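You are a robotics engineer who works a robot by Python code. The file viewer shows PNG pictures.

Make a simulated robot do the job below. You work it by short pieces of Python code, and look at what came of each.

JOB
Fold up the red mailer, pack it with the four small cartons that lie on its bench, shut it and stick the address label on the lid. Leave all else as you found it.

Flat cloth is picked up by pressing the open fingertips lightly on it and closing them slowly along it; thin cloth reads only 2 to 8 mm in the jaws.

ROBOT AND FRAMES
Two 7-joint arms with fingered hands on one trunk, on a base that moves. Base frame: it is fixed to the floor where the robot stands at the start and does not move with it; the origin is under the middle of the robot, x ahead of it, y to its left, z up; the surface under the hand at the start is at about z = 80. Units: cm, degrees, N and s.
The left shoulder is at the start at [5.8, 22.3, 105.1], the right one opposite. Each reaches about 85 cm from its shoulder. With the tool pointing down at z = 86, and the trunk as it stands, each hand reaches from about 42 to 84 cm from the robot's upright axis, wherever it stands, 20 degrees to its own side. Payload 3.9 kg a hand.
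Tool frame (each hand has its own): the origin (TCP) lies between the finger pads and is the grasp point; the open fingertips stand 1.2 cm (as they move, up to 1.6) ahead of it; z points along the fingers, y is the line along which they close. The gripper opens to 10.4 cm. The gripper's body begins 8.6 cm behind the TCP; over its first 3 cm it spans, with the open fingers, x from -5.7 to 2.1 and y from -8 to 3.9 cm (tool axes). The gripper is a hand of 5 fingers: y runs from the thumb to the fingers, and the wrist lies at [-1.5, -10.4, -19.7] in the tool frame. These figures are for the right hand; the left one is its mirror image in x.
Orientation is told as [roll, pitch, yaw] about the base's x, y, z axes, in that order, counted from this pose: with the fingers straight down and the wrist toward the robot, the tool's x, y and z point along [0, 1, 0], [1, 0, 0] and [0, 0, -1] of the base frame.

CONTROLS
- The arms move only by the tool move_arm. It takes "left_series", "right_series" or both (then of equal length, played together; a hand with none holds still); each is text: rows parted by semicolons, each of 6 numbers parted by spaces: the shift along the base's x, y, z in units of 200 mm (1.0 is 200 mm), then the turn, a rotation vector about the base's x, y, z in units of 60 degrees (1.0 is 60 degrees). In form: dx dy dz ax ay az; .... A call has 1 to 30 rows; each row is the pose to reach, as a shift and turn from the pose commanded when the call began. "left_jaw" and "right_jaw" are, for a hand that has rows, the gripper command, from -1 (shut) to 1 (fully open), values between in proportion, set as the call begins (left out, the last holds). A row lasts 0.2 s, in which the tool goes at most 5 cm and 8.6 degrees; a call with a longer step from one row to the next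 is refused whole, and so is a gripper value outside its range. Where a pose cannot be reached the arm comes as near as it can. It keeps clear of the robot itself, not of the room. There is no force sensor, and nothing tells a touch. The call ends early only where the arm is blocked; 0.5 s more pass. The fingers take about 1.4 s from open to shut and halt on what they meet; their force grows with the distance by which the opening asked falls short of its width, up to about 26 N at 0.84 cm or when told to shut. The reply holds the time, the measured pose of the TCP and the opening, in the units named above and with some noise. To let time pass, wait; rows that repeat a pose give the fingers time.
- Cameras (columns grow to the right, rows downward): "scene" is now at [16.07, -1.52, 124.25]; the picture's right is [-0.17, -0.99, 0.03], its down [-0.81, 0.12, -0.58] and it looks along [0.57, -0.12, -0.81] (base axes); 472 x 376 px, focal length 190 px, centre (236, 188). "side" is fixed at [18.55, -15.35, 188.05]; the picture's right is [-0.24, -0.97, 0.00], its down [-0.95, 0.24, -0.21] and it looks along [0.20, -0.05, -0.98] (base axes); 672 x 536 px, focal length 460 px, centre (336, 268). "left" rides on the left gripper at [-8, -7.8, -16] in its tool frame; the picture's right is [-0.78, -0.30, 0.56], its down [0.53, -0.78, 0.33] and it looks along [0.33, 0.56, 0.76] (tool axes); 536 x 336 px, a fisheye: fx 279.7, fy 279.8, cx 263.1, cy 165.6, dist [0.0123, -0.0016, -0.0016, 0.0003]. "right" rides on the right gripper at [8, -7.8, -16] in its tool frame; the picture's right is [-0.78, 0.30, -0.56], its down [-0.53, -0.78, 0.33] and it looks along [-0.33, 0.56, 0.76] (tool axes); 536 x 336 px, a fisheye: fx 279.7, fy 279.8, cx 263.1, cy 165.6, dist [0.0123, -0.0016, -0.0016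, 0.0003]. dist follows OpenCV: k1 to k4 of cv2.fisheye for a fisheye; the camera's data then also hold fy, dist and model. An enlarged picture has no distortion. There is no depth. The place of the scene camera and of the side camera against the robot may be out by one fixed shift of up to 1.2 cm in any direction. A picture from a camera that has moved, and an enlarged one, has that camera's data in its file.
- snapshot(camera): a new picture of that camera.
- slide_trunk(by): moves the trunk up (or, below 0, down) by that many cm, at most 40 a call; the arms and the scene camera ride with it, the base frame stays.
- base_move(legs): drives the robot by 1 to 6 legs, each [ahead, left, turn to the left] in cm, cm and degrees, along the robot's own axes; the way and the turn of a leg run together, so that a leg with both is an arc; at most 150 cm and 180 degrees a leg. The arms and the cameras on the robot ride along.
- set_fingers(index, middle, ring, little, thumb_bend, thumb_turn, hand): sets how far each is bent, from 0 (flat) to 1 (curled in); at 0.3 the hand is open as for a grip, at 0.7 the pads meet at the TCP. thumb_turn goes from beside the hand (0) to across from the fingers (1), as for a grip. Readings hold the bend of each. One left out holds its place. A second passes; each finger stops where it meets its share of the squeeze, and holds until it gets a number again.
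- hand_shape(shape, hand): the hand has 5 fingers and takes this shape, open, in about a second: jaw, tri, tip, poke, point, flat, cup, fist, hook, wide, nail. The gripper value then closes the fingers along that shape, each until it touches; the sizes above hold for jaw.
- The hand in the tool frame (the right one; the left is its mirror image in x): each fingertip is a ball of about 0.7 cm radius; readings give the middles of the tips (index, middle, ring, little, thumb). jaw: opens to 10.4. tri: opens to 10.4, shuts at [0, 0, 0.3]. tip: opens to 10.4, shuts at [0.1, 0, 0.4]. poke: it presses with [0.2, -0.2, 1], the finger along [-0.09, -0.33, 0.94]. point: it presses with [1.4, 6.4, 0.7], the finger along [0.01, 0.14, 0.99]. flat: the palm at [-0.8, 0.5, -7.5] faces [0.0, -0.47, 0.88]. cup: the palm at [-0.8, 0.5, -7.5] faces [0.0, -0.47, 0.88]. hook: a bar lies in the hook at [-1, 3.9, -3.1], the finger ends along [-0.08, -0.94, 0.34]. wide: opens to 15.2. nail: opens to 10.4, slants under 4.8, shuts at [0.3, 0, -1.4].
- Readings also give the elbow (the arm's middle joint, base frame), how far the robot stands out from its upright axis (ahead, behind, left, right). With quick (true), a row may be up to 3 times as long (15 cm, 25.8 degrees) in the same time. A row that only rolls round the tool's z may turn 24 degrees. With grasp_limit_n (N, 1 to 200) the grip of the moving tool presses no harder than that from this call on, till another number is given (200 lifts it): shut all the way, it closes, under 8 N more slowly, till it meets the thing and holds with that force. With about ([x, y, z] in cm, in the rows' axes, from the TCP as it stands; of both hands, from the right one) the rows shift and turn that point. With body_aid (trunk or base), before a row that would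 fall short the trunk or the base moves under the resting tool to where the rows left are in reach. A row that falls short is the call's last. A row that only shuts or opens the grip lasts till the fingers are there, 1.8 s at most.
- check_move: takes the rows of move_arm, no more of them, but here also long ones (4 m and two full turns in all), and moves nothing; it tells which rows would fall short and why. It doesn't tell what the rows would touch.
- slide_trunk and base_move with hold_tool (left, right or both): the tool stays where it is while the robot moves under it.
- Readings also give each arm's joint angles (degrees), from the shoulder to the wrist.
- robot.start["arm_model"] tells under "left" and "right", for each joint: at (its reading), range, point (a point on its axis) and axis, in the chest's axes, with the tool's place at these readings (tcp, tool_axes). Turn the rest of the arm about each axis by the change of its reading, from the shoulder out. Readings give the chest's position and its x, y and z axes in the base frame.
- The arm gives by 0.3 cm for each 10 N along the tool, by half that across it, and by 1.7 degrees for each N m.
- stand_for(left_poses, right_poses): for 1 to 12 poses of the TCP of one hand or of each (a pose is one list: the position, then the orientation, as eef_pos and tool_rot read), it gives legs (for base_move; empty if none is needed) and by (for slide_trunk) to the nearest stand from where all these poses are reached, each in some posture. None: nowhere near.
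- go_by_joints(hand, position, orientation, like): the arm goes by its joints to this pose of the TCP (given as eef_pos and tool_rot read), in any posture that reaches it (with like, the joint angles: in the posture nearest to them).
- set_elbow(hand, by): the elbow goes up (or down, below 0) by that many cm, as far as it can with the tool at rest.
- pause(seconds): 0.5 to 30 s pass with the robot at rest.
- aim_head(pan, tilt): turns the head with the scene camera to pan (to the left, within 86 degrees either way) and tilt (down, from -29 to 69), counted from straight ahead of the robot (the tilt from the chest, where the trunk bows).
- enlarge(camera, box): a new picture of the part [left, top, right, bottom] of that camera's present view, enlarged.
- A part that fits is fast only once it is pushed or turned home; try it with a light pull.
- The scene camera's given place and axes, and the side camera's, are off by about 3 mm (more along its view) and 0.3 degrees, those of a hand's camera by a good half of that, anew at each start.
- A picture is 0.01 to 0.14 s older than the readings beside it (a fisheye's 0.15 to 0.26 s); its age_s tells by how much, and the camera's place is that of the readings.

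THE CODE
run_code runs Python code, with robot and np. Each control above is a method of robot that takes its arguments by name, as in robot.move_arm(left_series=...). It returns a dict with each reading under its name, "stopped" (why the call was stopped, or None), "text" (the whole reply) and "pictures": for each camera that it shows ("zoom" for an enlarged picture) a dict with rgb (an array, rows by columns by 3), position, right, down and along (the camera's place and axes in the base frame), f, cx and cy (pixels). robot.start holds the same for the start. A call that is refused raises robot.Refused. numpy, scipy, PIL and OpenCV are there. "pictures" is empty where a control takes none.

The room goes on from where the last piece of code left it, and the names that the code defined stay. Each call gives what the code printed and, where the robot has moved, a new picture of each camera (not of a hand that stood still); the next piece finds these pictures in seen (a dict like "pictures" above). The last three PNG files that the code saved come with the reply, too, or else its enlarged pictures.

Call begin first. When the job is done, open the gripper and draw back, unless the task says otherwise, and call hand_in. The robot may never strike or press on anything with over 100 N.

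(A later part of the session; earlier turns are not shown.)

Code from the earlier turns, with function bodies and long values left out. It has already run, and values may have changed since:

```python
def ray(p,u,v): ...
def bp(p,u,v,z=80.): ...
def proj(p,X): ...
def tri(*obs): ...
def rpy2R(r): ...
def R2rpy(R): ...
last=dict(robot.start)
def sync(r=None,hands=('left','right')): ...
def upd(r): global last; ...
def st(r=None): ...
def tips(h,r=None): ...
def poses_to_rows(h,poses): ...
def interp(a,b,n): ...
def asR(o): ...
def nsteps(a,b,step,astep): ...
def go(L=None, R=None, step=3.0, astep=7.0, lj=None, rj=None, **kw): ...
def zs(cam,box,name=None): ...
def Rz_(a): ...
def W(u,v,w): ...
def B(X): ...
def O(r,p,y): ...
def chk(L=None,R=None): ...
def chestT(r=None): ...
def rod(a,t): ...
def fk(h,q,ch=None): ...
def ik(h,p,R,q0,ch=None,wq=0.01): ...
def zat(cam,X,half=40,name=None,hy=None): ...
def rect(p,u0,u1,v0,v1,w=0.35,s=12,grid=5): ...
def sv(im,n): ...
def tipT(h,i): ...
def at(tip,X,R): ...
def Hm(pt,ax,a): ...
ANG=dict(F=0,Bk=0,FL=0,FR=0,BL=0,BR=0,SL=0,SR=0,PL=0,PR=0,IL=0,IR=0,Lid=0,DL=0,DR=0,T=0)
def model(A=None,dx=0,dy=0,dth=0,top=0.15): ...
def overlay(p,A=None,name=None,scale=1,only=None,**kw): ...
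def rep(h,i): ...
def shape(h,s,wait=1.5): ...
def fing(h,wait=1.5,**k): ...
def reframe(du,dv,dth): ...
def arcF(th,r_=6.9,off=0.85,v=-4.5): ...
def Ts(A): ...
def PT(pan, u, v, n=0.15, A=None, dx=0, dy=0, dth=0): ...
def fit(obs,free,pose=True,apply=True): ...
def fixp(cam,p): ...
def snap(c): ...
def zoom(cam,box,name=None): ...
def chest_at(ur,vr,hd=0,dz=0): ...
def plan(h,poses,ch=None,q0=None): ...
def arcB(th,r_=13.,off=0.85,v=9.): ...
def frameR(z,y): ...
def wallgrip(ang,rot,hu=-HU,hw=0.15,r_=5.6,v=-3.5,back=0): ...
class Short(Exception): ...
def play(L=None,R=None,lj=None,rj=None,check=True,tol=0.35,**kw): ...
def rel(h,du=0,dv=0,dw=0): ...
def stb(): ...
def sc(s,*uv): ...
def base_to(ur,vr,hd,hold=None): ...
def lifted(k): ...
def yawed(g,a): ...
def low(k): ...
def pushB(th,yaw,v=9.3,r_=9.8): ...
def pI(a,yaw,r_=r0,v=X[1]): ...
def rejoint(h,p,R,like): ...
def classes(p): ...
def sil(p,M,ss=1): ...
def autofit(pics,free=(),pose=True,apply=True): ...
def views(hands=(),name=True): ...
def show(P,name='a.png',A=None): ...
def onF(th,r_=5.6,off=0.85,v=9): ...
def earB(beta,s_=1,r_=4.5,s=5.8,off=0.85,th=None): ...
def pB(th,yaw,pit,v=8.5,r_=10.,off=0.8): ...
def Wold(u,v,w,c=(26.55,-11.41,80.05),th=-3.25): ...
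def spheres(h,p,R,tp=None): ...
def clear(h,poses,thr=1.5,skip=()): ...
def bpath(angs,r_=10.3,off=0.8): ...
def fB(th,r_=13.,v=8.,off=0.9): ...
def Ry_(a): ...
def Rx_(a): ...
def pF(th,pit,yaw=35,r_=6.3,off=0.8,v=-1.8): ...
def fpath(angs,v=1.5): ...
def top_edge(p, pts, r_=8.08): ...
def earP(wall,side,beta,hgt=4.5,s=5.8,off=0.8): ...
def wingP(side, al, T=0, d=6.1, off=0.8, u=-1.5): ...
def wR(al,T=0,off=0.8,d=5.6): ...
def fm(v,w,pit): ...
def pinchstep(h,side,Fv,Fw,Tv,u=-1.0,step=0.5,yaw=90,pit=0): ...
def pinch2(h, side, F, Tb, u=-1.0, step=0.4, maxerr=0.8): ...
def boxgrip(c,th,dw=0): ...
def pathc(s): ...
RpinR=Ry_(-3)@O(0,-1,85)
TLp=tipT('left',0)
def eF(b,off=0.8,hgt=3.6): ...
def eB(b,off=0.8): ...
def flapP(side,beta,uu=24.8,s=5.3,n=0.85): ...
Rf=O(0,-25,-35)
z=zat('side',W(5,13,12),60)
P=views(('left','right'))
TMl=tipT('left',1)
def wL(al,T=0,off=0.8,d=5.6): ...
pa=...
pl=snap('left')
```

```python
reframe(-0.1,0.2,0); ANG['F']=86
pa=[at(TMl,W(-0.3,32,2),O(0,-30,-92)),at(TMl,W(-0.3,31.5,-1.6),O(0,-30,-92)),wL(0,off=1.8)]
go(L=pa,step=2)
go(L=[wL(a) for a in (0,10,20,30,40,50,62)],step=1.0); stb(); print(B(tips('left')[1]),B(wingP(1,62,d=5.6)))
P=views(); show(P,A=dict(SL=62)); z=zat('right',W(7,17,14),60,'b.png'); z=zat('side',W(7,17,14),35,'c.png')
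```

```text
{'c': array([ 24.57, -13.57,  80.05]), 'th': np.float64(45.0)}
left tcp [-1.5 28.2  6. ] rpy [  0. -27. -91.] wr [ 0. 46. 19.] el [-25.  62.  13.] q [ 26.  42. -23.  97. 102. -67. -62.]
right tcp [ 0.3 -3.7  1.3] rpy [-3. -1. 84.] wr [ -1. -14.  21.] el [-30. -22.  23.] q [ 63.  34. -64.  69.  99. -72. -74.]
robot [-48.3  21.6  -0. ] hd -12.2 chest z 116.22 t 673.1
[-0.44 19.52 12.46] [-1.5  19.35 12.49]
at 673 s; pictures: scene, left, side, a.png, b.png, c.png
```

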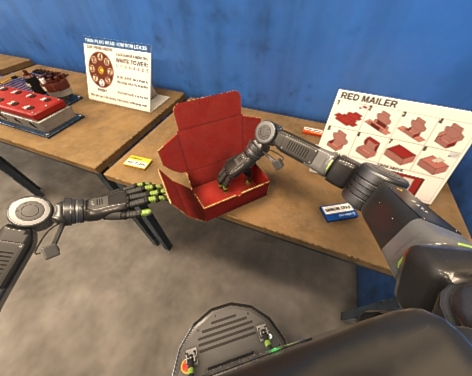

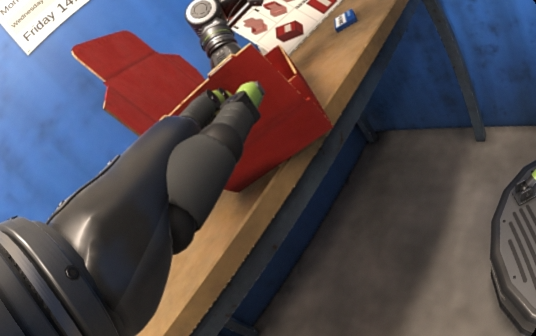

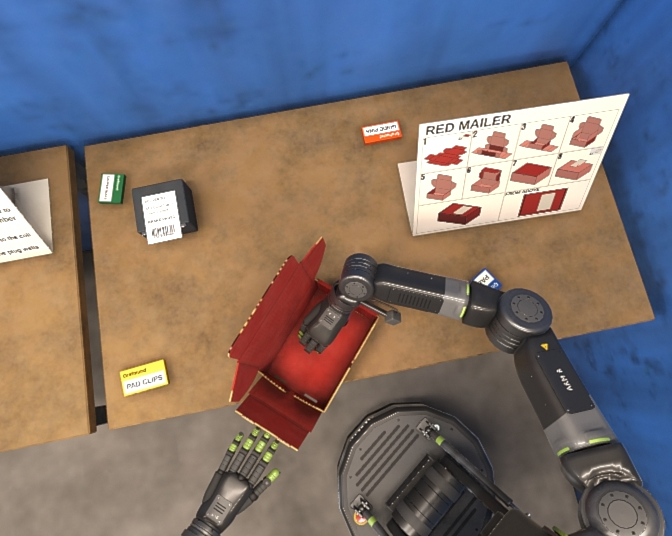

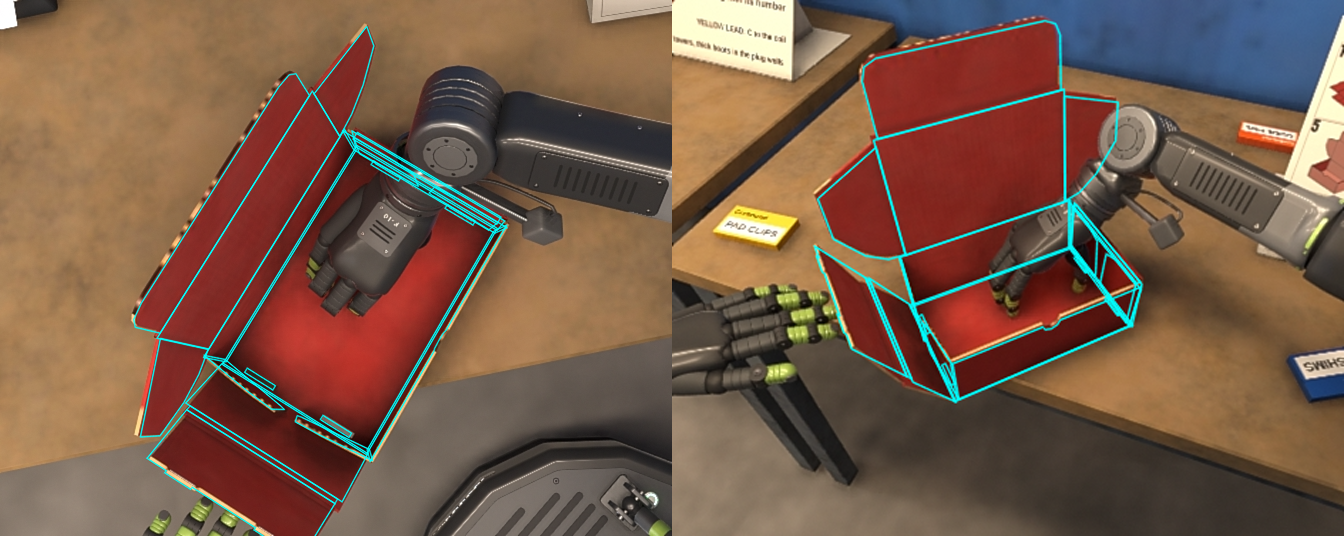

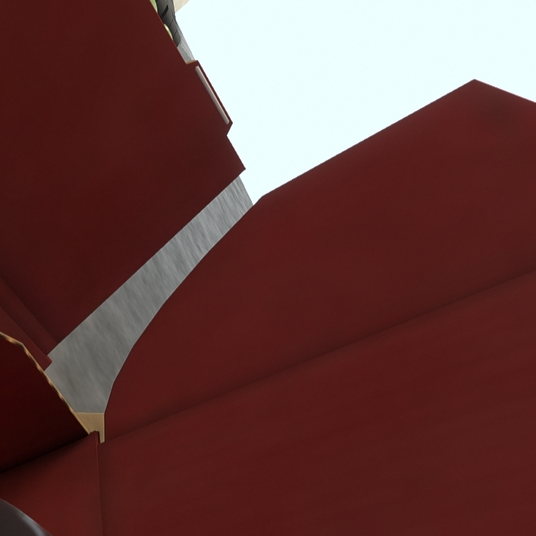

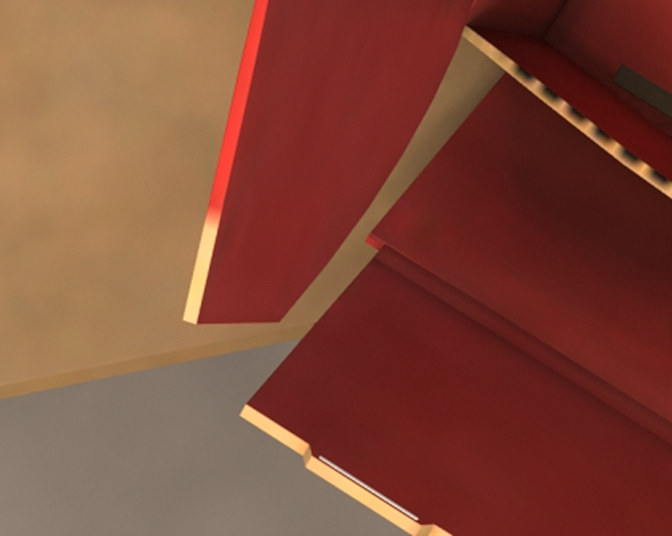

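```python
go(L=[wL(a) for a in (68,74)],step=0.5); z=zat('side',W(7,15,14),35,'c.png')
go(L=[wL(a) for a in (82,90)]+[wL(91,T) for T in (15,30,45,60)],step=0.7); stb(); print(B(tips('left')[1]),B(wingP(1,91,60,d=5.6)))
A=dict(SL=91,PL=30,IL=30)
P=views(); show(P,A=A); overlay(zat('right',W(0,9,7),100),A,'b.png');
```

```text
left tcp [-1.5 17.6 10.1] rpy [  0.  -3. -90.] wr [-0. 29. 29.] el [-15.  53.  17.] q [ 52.  29. -44.  99.  74. -79. -28.]
right tcp [ 0.3 -3.9  1.3] rpy [-3. -0. 84.] wr [ -0. -14.  21.] el [-30. -22.  23.] q [ 63.  34. -64.  69.  99. -72. -74.]
robot [-48.3  21.6  -0. ] hd -12.2 chest z 116.23 t 678.6
[-0.43  6.93 12.78] [-1.5   6.86 12.26]
at 679 s; pictures: scene, right, left, side, c.png, a.png, b.png
```

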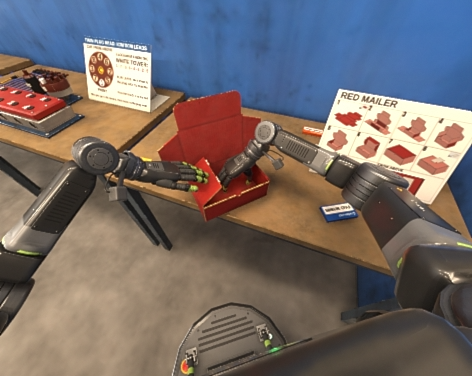

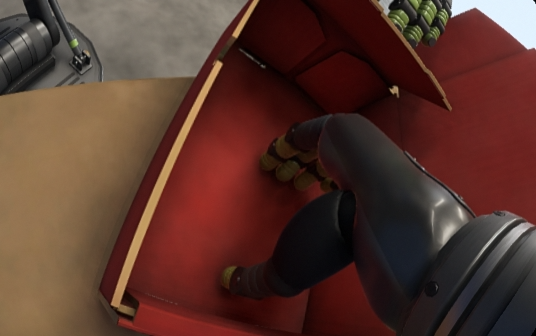

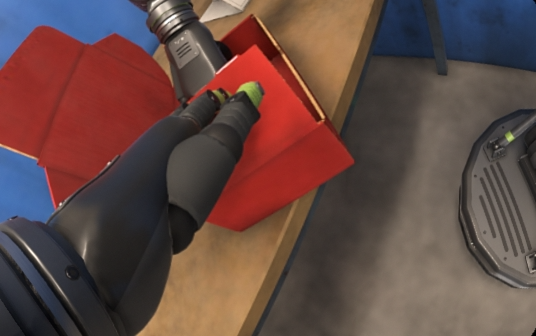

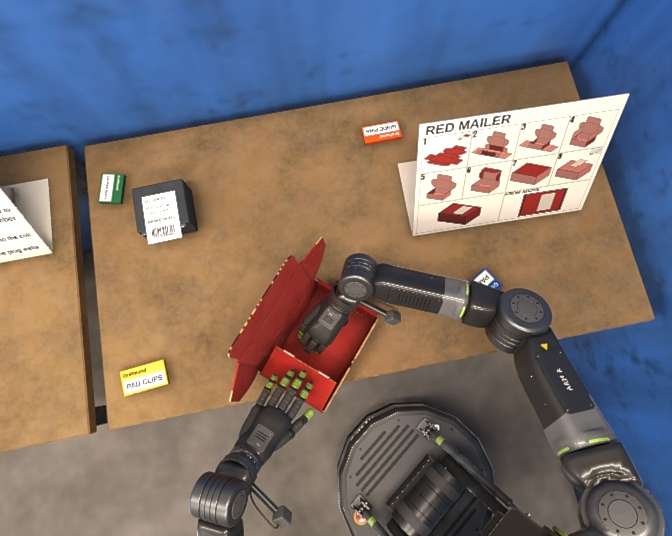

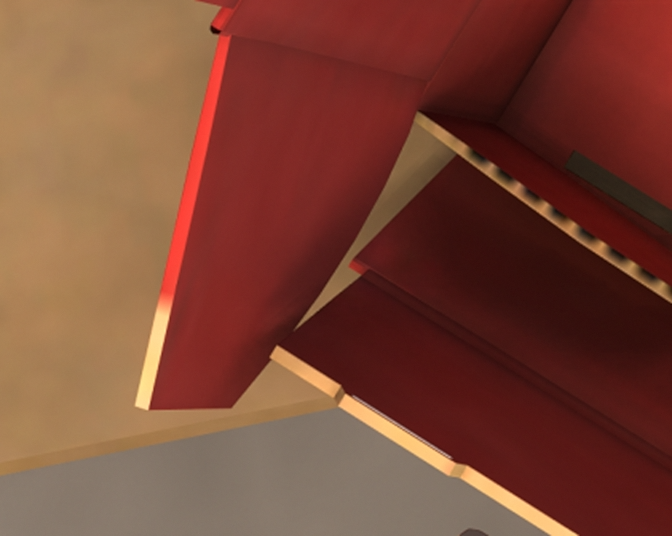

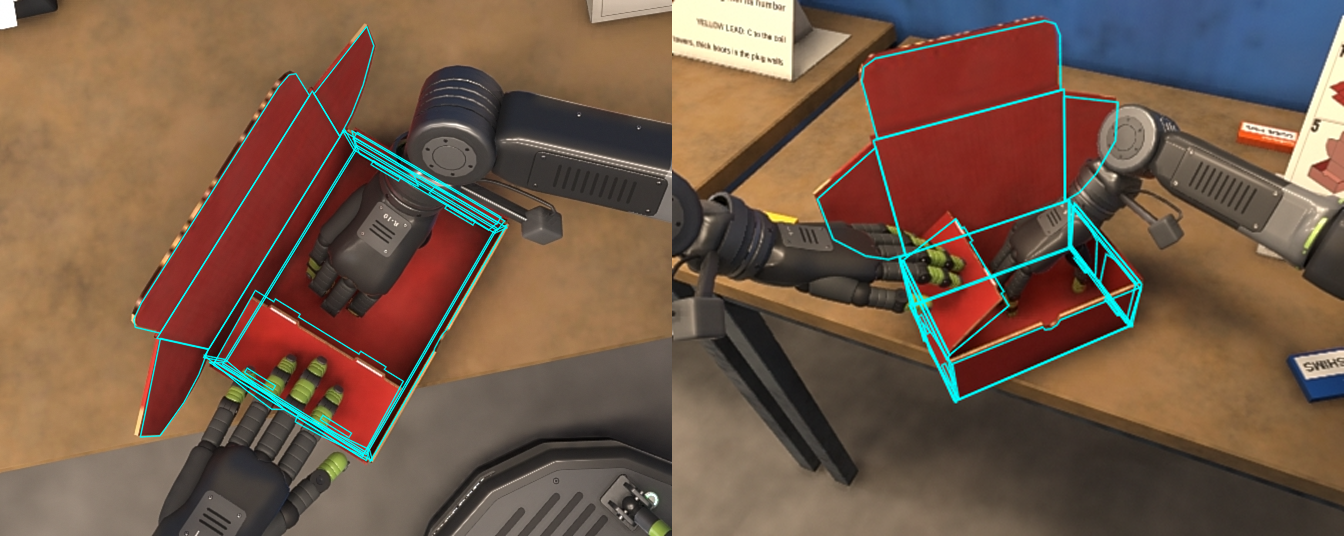

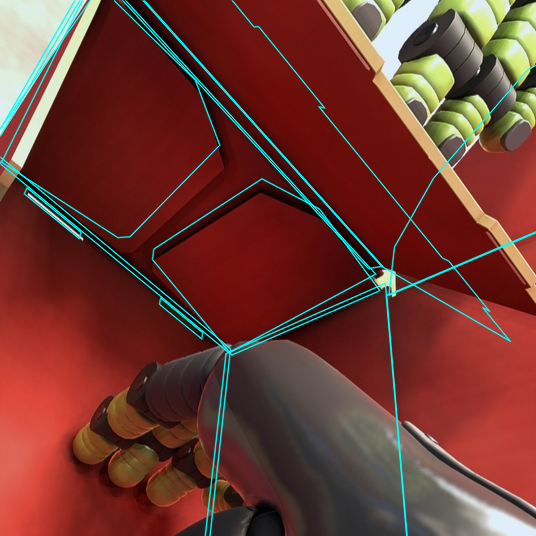

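```python
go(L=[wL(90,T) for T in (75,90)],step=0.6,astep=3); z=zat('side',W(0,5,8),50,'c.png')
go(L=[wL(90,T) for T in (105,120,135)],step=0.6,astep=3); stb(); print(B(tips('left')),B(wingP(1,90,135,d=5.6)))
A=dict(SL=90,PL=67,IL=67)
P=views(); show(P,A=A); overlay(zat('right',W(0,9,5),100),A,'b.png');
```

```text
left tcp [-1.5 17.1  8.5] rpy [  0.  25. -90.] wr [ 0. 18. 31.] el [-11.  45.  22.] q [ 65.  17. -59.  87.  65. -98. -19.]
right tcp [ 0.4 -3.8  1.3] rpy [-3. -0. 84.] wr [ -0. -14.  21.] el [-30. -22.  22.] q [ 63.  34. -64.  69.  98. -72. -73.]
robot [-48.3  21.6  -0. ] hd -12.2 chest z 116.22 t 681.8
[[-2.63  7.34  6.51]
 [-0.3   6.62  5.8 ]
 [ 1.96  7.38  6.4 ]
 [ 4.14  8.81  8.39]
 [-5.46 10.05 10.28]] [-1.5   6.69  5.11]
at 682 s; pictures: scene, left, side, c.png, a.png, b.png
```

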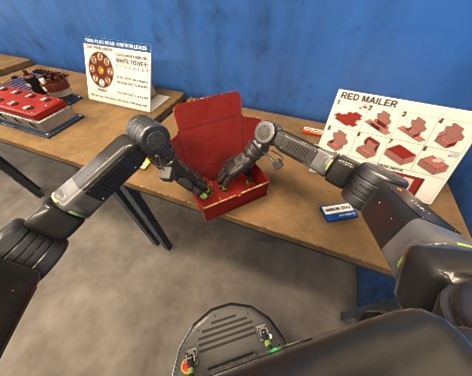

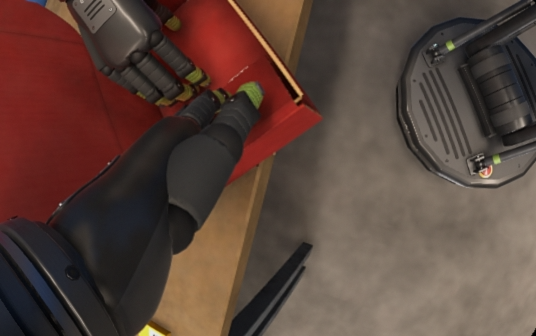

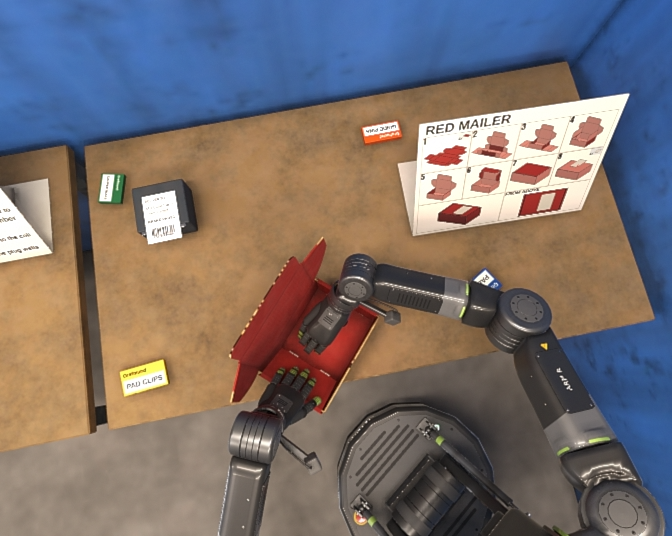

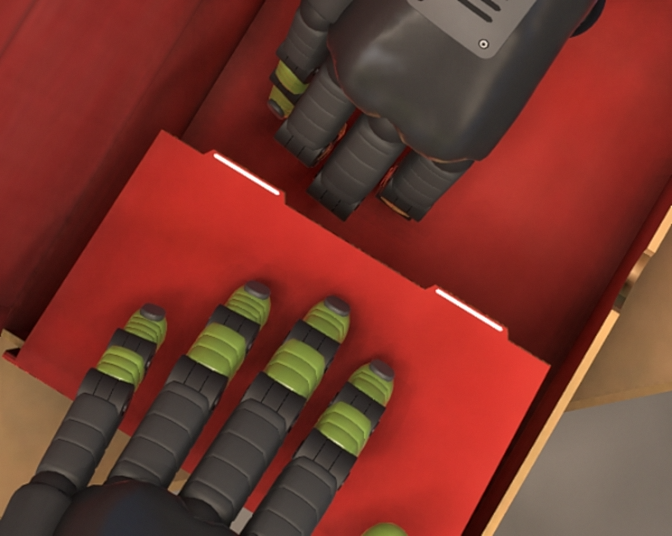

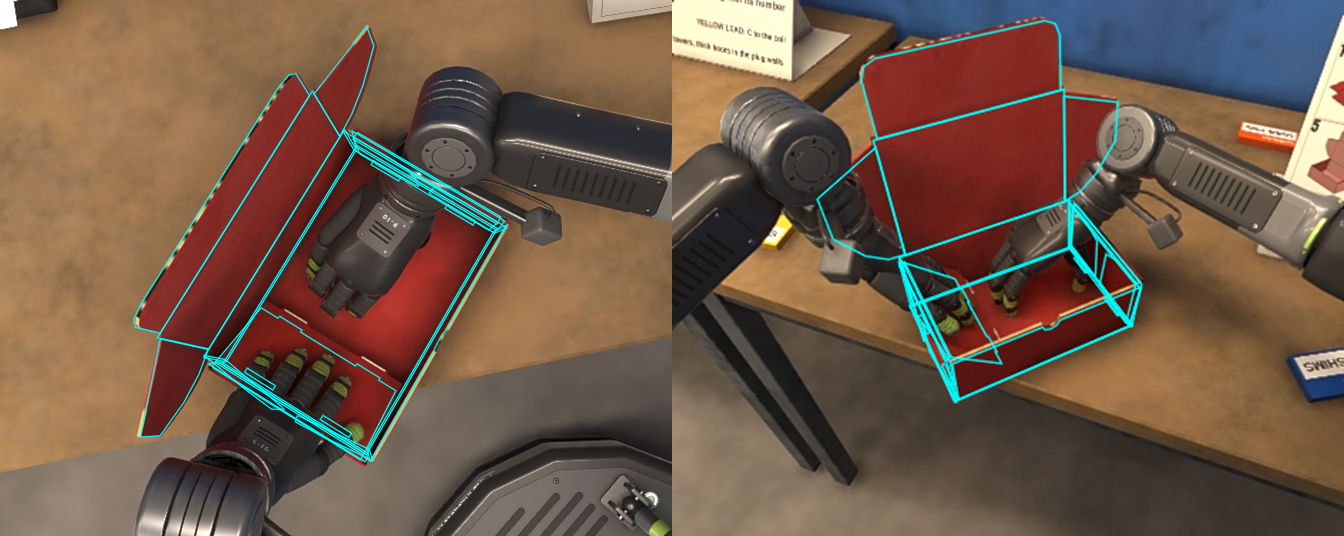

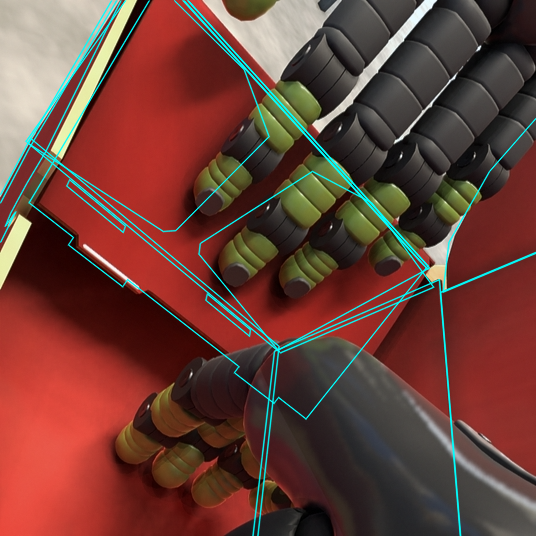

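```python
go(L=[wL(90,150,d=5.3)],step=0.4,astep=2); print(B(tips('left')[1]),B(tips('right')[0]))
z=zat('right',W(0,9,5),100,'b.png')
def fm(v,w,pit): return at(TMl,W(-0.3,v,w),O(0,pit,-90))
go(L=[fm(6.5,6,26),fm(6.3,9,15),fm(7,14,3),fm(13,20,-5)],step=1.0,astep=4)
go(L=(W(-1.3,19,17),O(0,-10,-90)),step=2.5); 
shape('left','jaw',2)
ANG.update(SL=62,PL=50,IL=50,FL=88,BL=88)
P=views(('left','right')); autofit(P,['SL','PL','IL','Bk']); show(P); stb()
overlay(zat('right',W(0,9,6),100),{},'c.png');
```

```text
left off by [-0.14 -0.27  0.18] 0.2
[-0.38  7.69  4.46] [0.19 0.75 0.87]
left jaw [0.3, 0.3, 0.3, 0.3, 0.34, 0.97] [[-0.56, 5.77, 0.27], [1.12, 5.93, 0.45], [2.72, 5.88, -0.02], [4.31, 5.64, -1.94], [-0.03, -5.85, 0.24]]
fit {'SL': 65.0, 'PL': 47.2, 'IL': 47.0, 'Bk': 85.0} [ 0.2  0.  -0.1] cost 0.244
{'c': array([ 24.72, -13.43,  80.05]), 'th': np.float64(44.9)}
left tcp [-1.5 19.1 17.1] rpy [ -0. -10. -90.] wr [-0. 33. 35.] el [-15.  54.  19.] q [ 54.  31. -36. 102.  82. -81. -27.]
right tcp [ 0.2 -3.9  1.4] rpy [-3. -0. 84.] wr [ -1. -14.  21.] el [-30. -22.  23.] q [ 63.  34. -64.  69.  99. -72. -73.]
robot [-48.5  21.5  -0. ] hd -12.1 chest z 116.07 t 690.9
at 693 s; pictures: scene, left, side, b.png, a.png, c.png
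```

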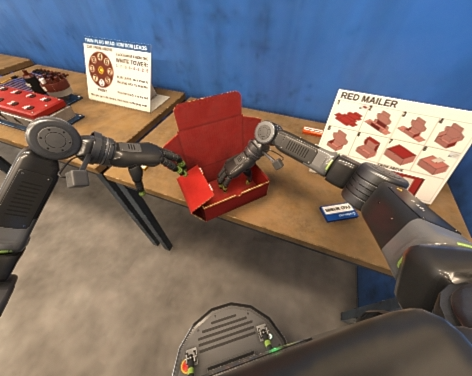

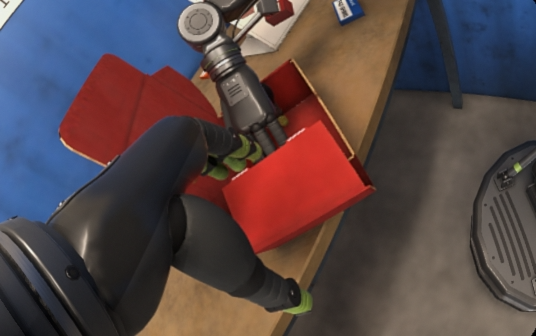

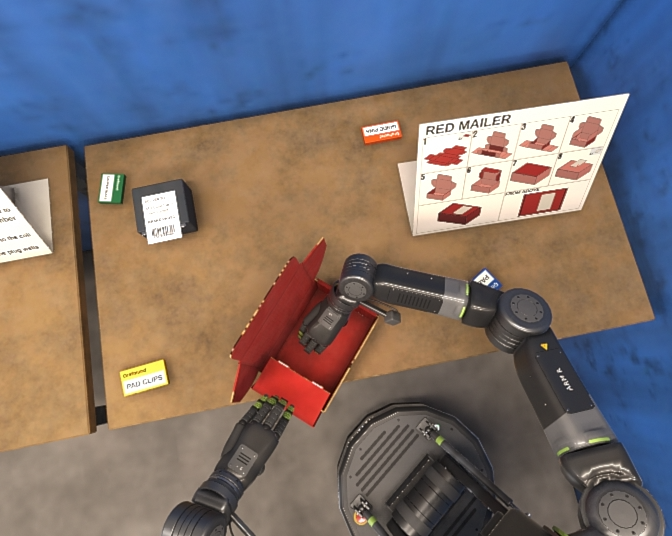

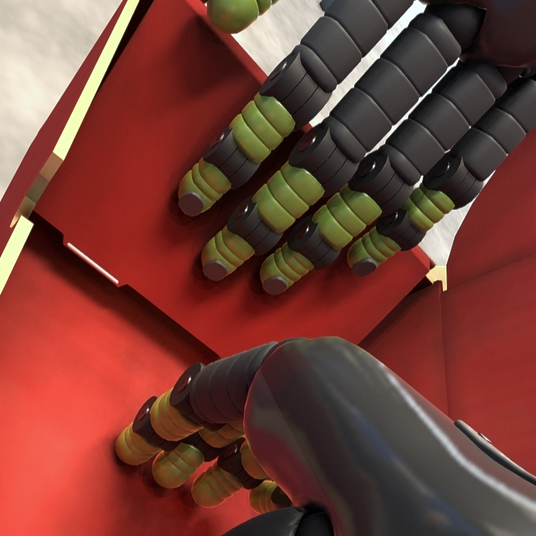

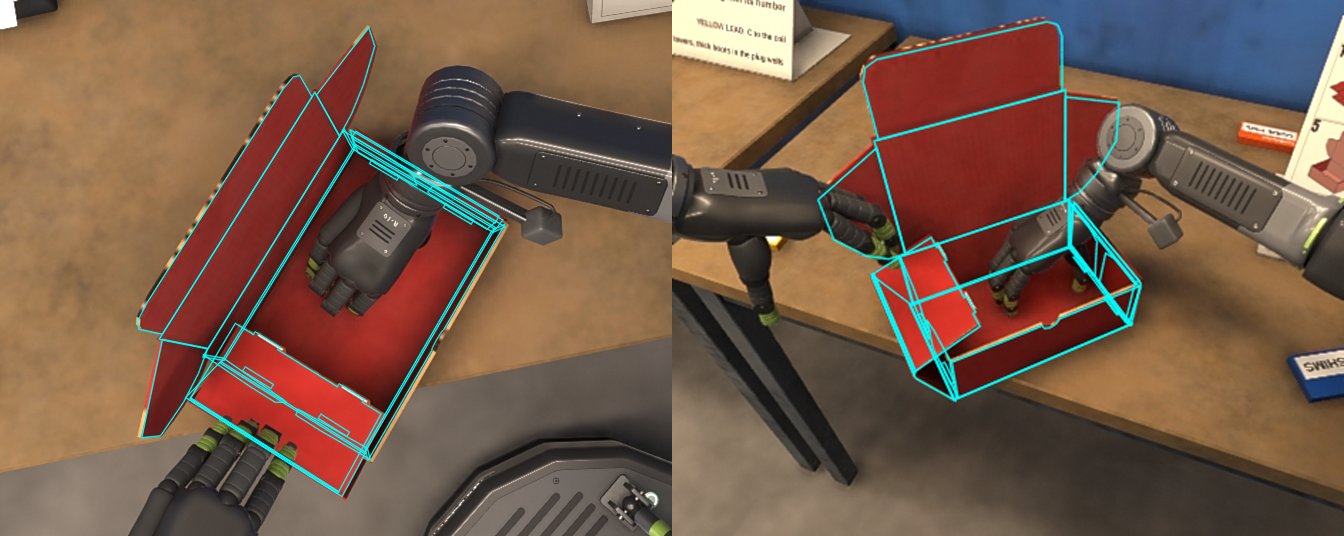

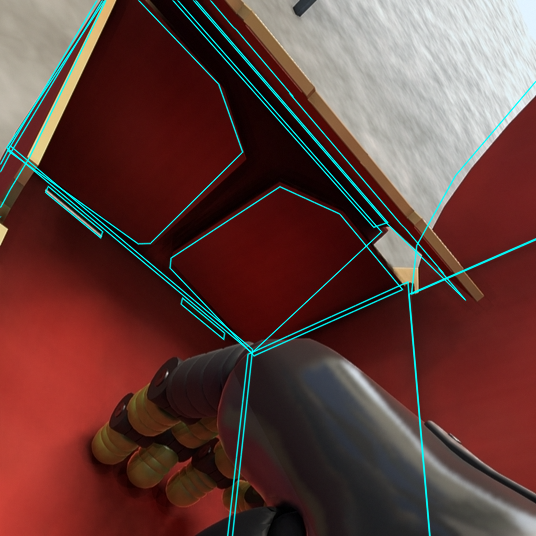

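```python
pinch2('left',1,(11,14),(19.3,9),step=2)
pinch2('left',1,(9.3,11.8),(17.0,5.8),step=1)
pinch2('left',1,(6.5,11.6),(14.6,6.3))
pinch2('left',1,(5.2,10.8),(12.9,6.4))
z=zat('right',W(0,9,6),100,'a.png')
pinch2('left',1,(5.5,8.0),(12.75,6.3))
z=zat('right',W(0,9,6),100,'b.png'); z=zat('side',W(0,6,8),55,'c.png')
```

```text
F [ 0.14 10.94 13.86] T [-1.02 19.41  9.  ] 8.08 pit -31
F [ 0.08  9.29 11.77] T [-1.11 17.09  5.91] 8.08 pit -38
F [ 0.14  6.42 11.56] T [-0.97 14.93  6.15] 8.58 pit -33
F [ 0.06  5.08 10.85] T [-1.08 13.9   6.23] 7.76 pit -30
F [-0.06  5.47  7.91] T [-1.13 13.01  6.32] 6.34 pit -13
at 705 s; pictures: scene, left, side, a.png, b.png, c.png
```

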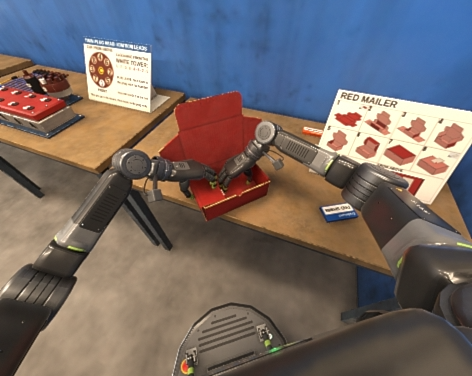

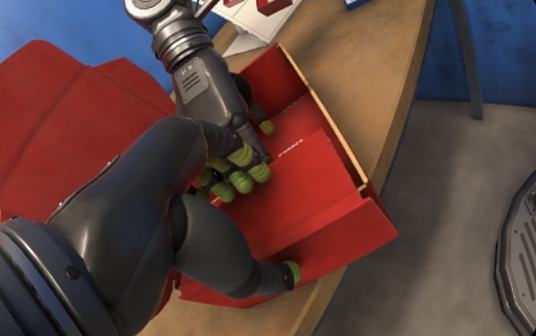

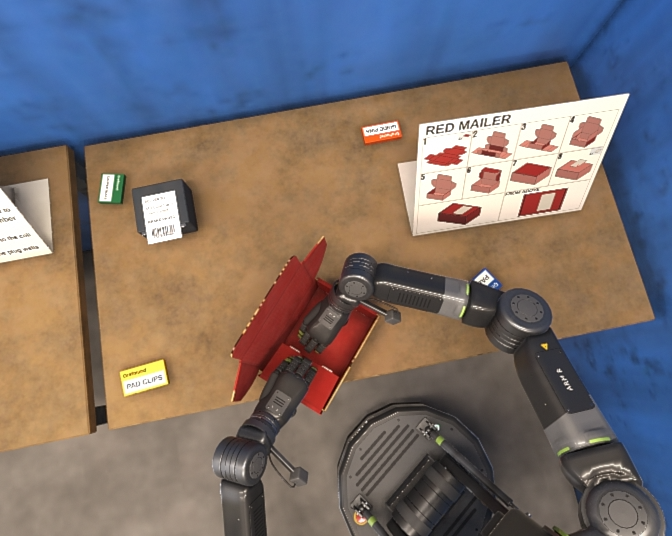

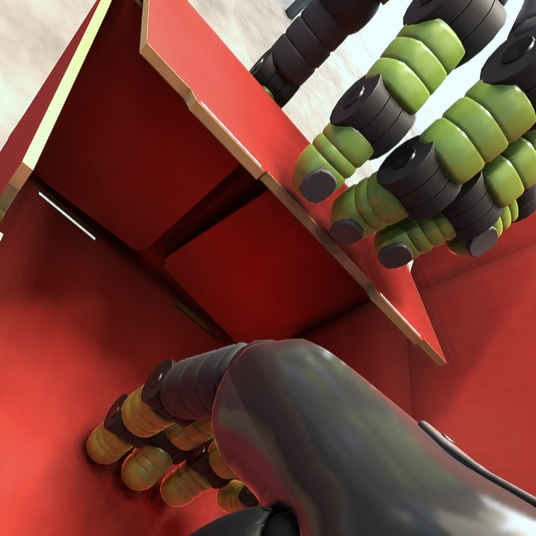

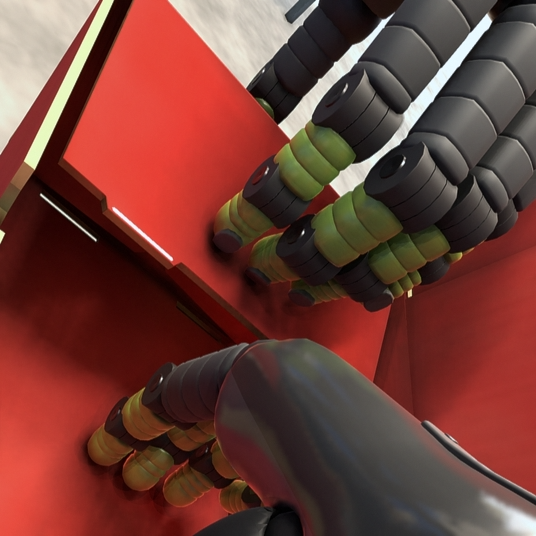

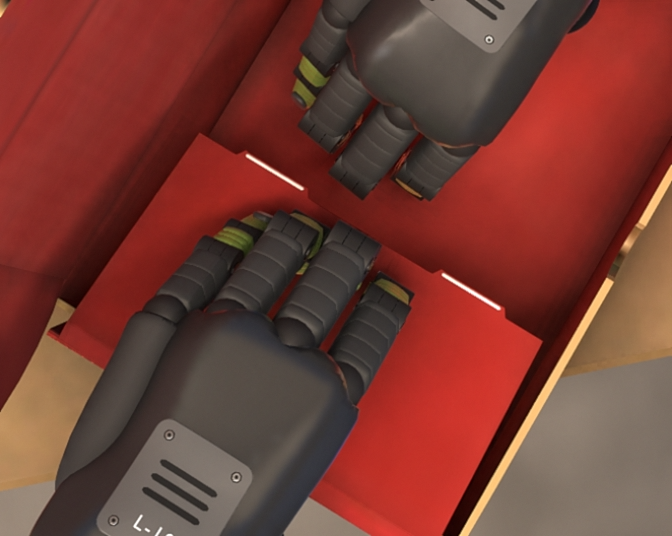

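```python
pinch2('left',1,(6.0,6.2),(12.75,5.6))
pinch2('left',1,(7.0,4.7),(12.75,4.6))
z=zat('right',W(0,9,4),80,'a.png')
pinch2('left',1,(8.3,3.7),(12.75,3.8))
pinch2('left',1,(9.2,3.5),(12.75,3.6))
z=zat('right',W(0,10,3),70,'b.png'); stb()
```

```text
F [-0.02  5.58  6.46] T [-1.17 13.22  5.79] 6.3 pit -5
F [0.   6.81 4.67] T [-1.05 12.44  4.67] 4.26 pit -1
F [-0.03  8.44  3.99] T [-1.01 12.36  4.22] 2.69 pit 1
F [-0.11  8.83  3.8 ] T [-1.2  12.35  4.  ] 2.41 pit 2
left tcp [-1.2 10.7  4.1] rpy [  0.   1. -90.] wr [ 0. 21. 24.] el [-15.  46.  17.] q [ 53.  17. -51.  86.  65. -76. -29.]
right tcp [ 0.1 -3.9  1.4] rpy [-4. -0. 84.] wr [ -1. -14.  21.] el [-30. -22.  23.] q [ 63.  34. -64.  69.  98. -72. -74.]
robot [-48.5  21.5  -0. ] hd -12.1 chest z 116.18 t 710.3
at 710 s; pictures: scene, left, side, a.png, b.png
```

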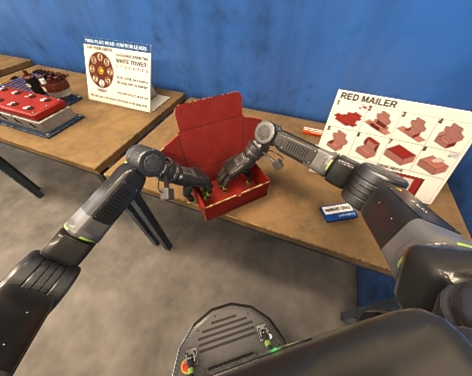

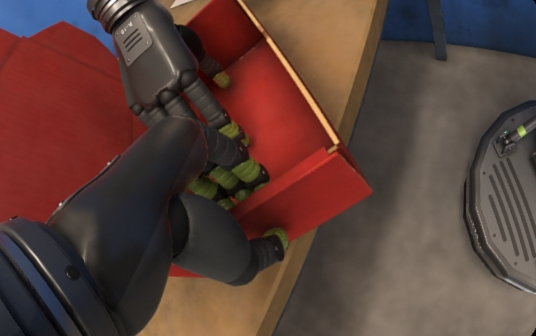

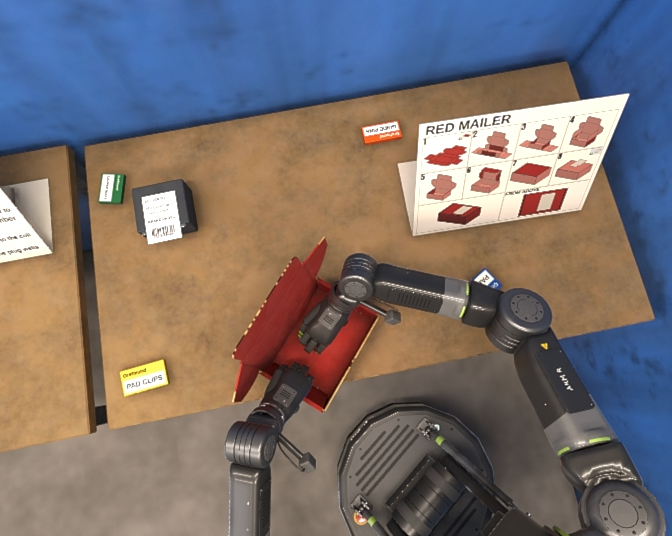

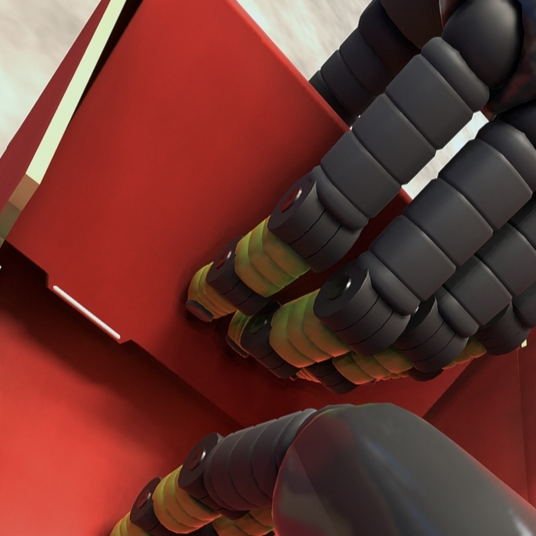

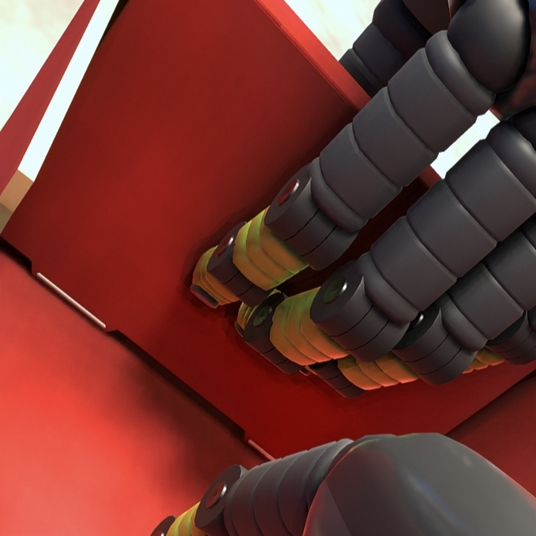

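```python
Rl=O(0,0,-90)
go(L=(W(-1,11.3,4.4),Rl),lj=-0.75,step=0.3,grasp_limit_n=26); print(B(tips('left'))[[1,4]],last['left_finger_gap'])
go(L=(W(-1,11.55,4.6),Rl),lj=-1,step=0.3); upd(robot.pause(seconds=0.7)); print(B(tips('left'))[[1,4]],last['left_finger_gap'])
z=zat('right',W(-1,10.5,2),60,'a.png')
```

```text
[[-0.14  9.73  4.14]
 [-1.1  12.43  4.22]] 1.71
[[ 0.1  10.49  4.33]
 [-1.2  12.34  4.6 ]] 0.67
at 714 s; pictures: scene, left, side, a.png
```

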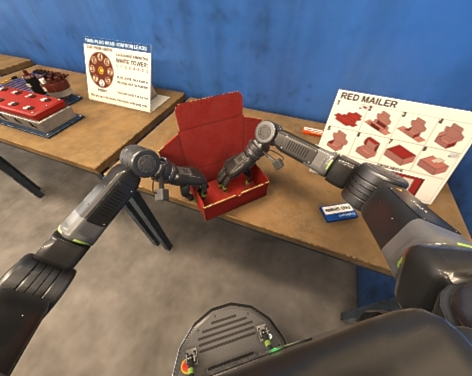

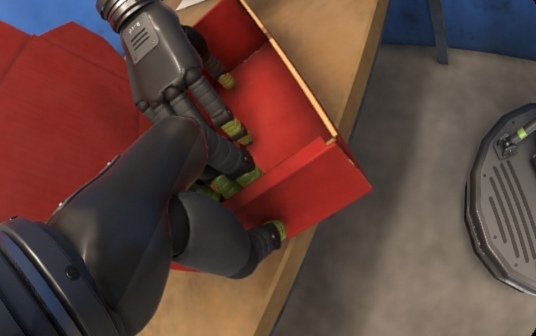

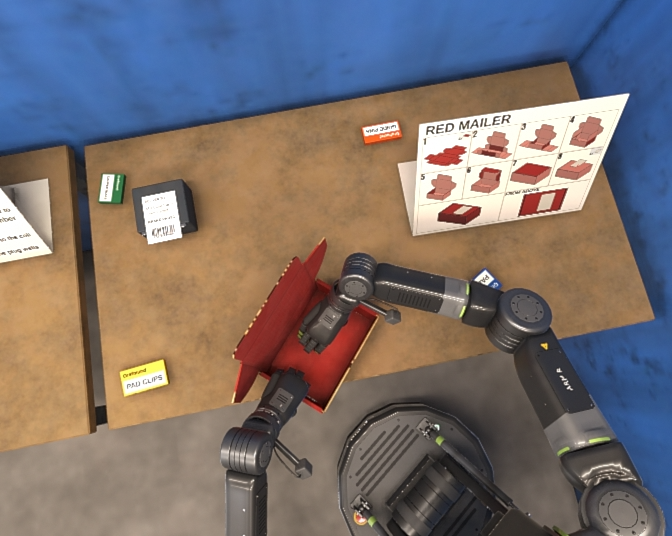

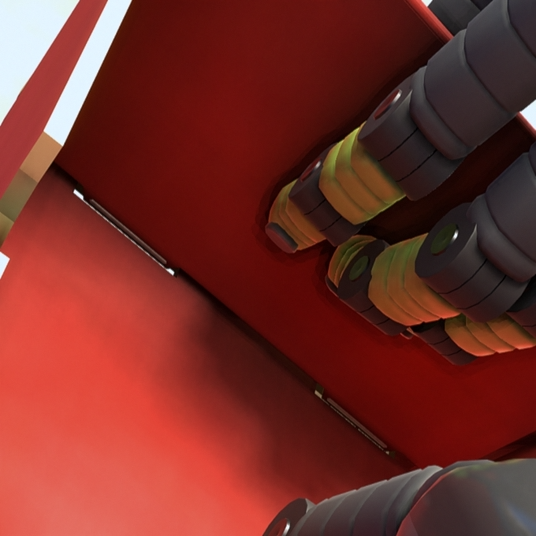

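```python
go(L=(W(-1,11.55,4.25),Rl),step=0.2)
go(L=(W(-1,11.5,4.25),Rl),lj=-0.65,step=0.3); upd(robot.pause(seconds=0.6))
z=zat('right',W(-1,10.5,2),60,'a.png')
go(L=(W(-1,11.5,4.3),Rl),lj=-0.25,step=0.3); upd(robot.pause(seconds=0.6))
z=zat('right',W(-1,10.5,2),60,'b.png')
```

```text
at 719 s; pictures: scene, right, left, side, a.png, b.png
```

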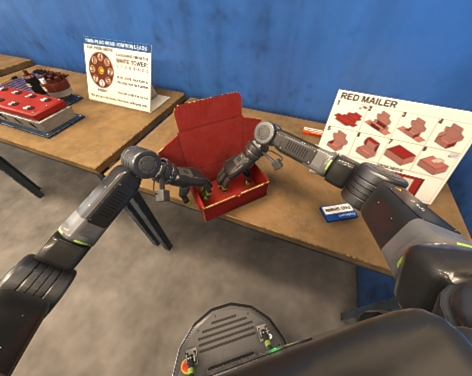

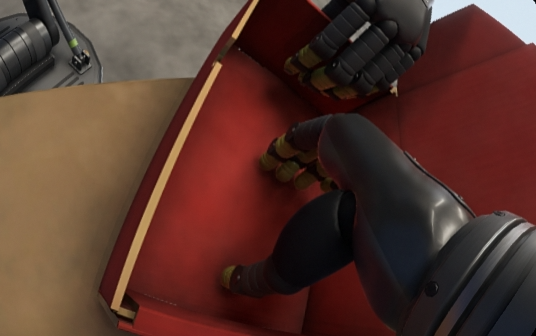

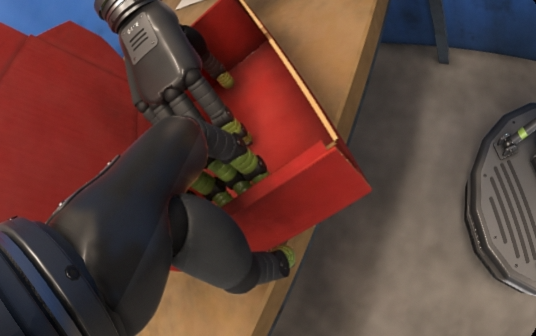

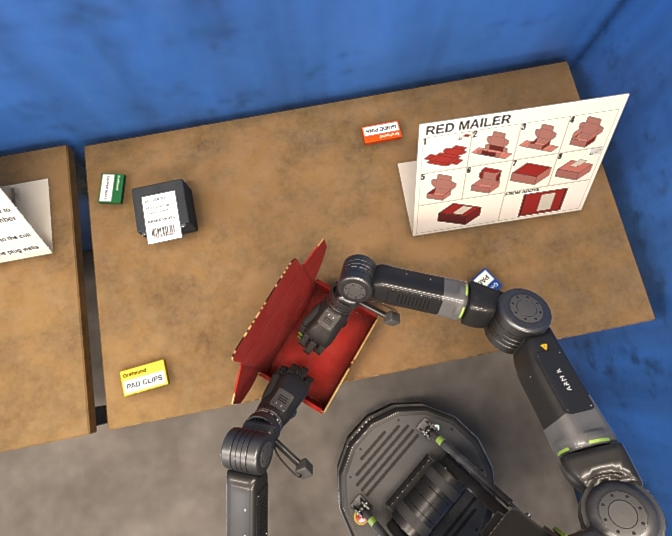

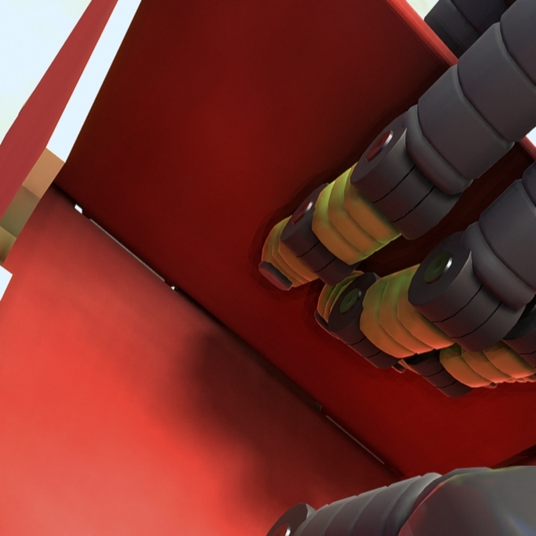

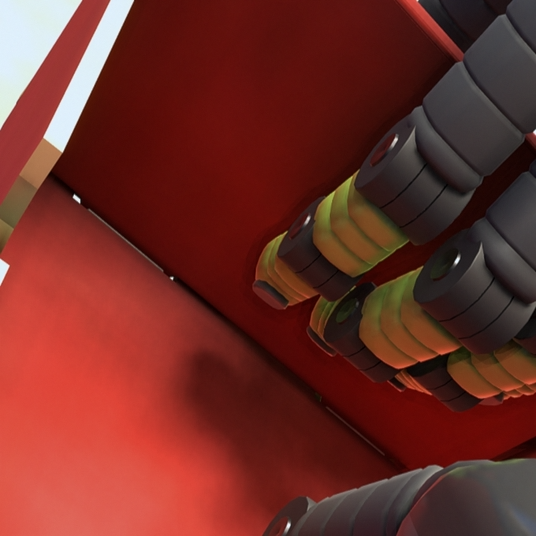

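```python
ANG.update(SL=90,PL=90,IL=90,FL=90,BL=90,Bk=86,F=87)
go(R=rel('right',0,0,2.2),step=0.6)
go(L=[(W(-1.5,11.5,13),Rl),(W(-6,24,17),O(0,-8,-70))],step=2)
go(R=[(W(-0.3,-3.6,12.5),RpinR),(W(-0.7,-11.55,12),O(0,0,88))],rj=0.0,step=2)
P=views(('left','right')); autofit(P,['Bk','F']); show(P)
go(R=[(W(-0.7,-11.55,4.6),O(0,0,92))],step=1.5)
go(R=(None,None),rj=-1,grasp_limit_n=18); upd(robot.pause(seconds=0.8)); print(last['right_finger_gap'],B(tips('right'))[[1,4]]); stb()
```

```text
fit {'Bk': 85.8, 'F': 88.2} [-0.05  0.05  0.3 ] cost 0.145
{'c': array([ 24.65, -13.43,  80.05]), 'th': np.float64(45.199999999999996)}
0.36 [[  0.21 -10.84   4.26]
 [ -0.79 -12.8    4.18]]
left tcp [-6.  23.9 17.1] rpy [  0.  -8. -70.] wr [-9. 37. 35.] el [-19.  60.  18.] q [ 45.  41. -31. 125.  69. -80.   1.]
right tcp [ -0.8 -11.8   4.5] rpy [-0.  0. 92.] wr [  1. -22.  24.] el [-30. -23.  25.] q [ 68.  35. -62.  57. 103. -88. -88.]
robot [-48.4  21.7  -0. ] hd -12.4 chest z 116.16 t 731.3
at 731 s; pictures: scene, right, left, side, a.png
```

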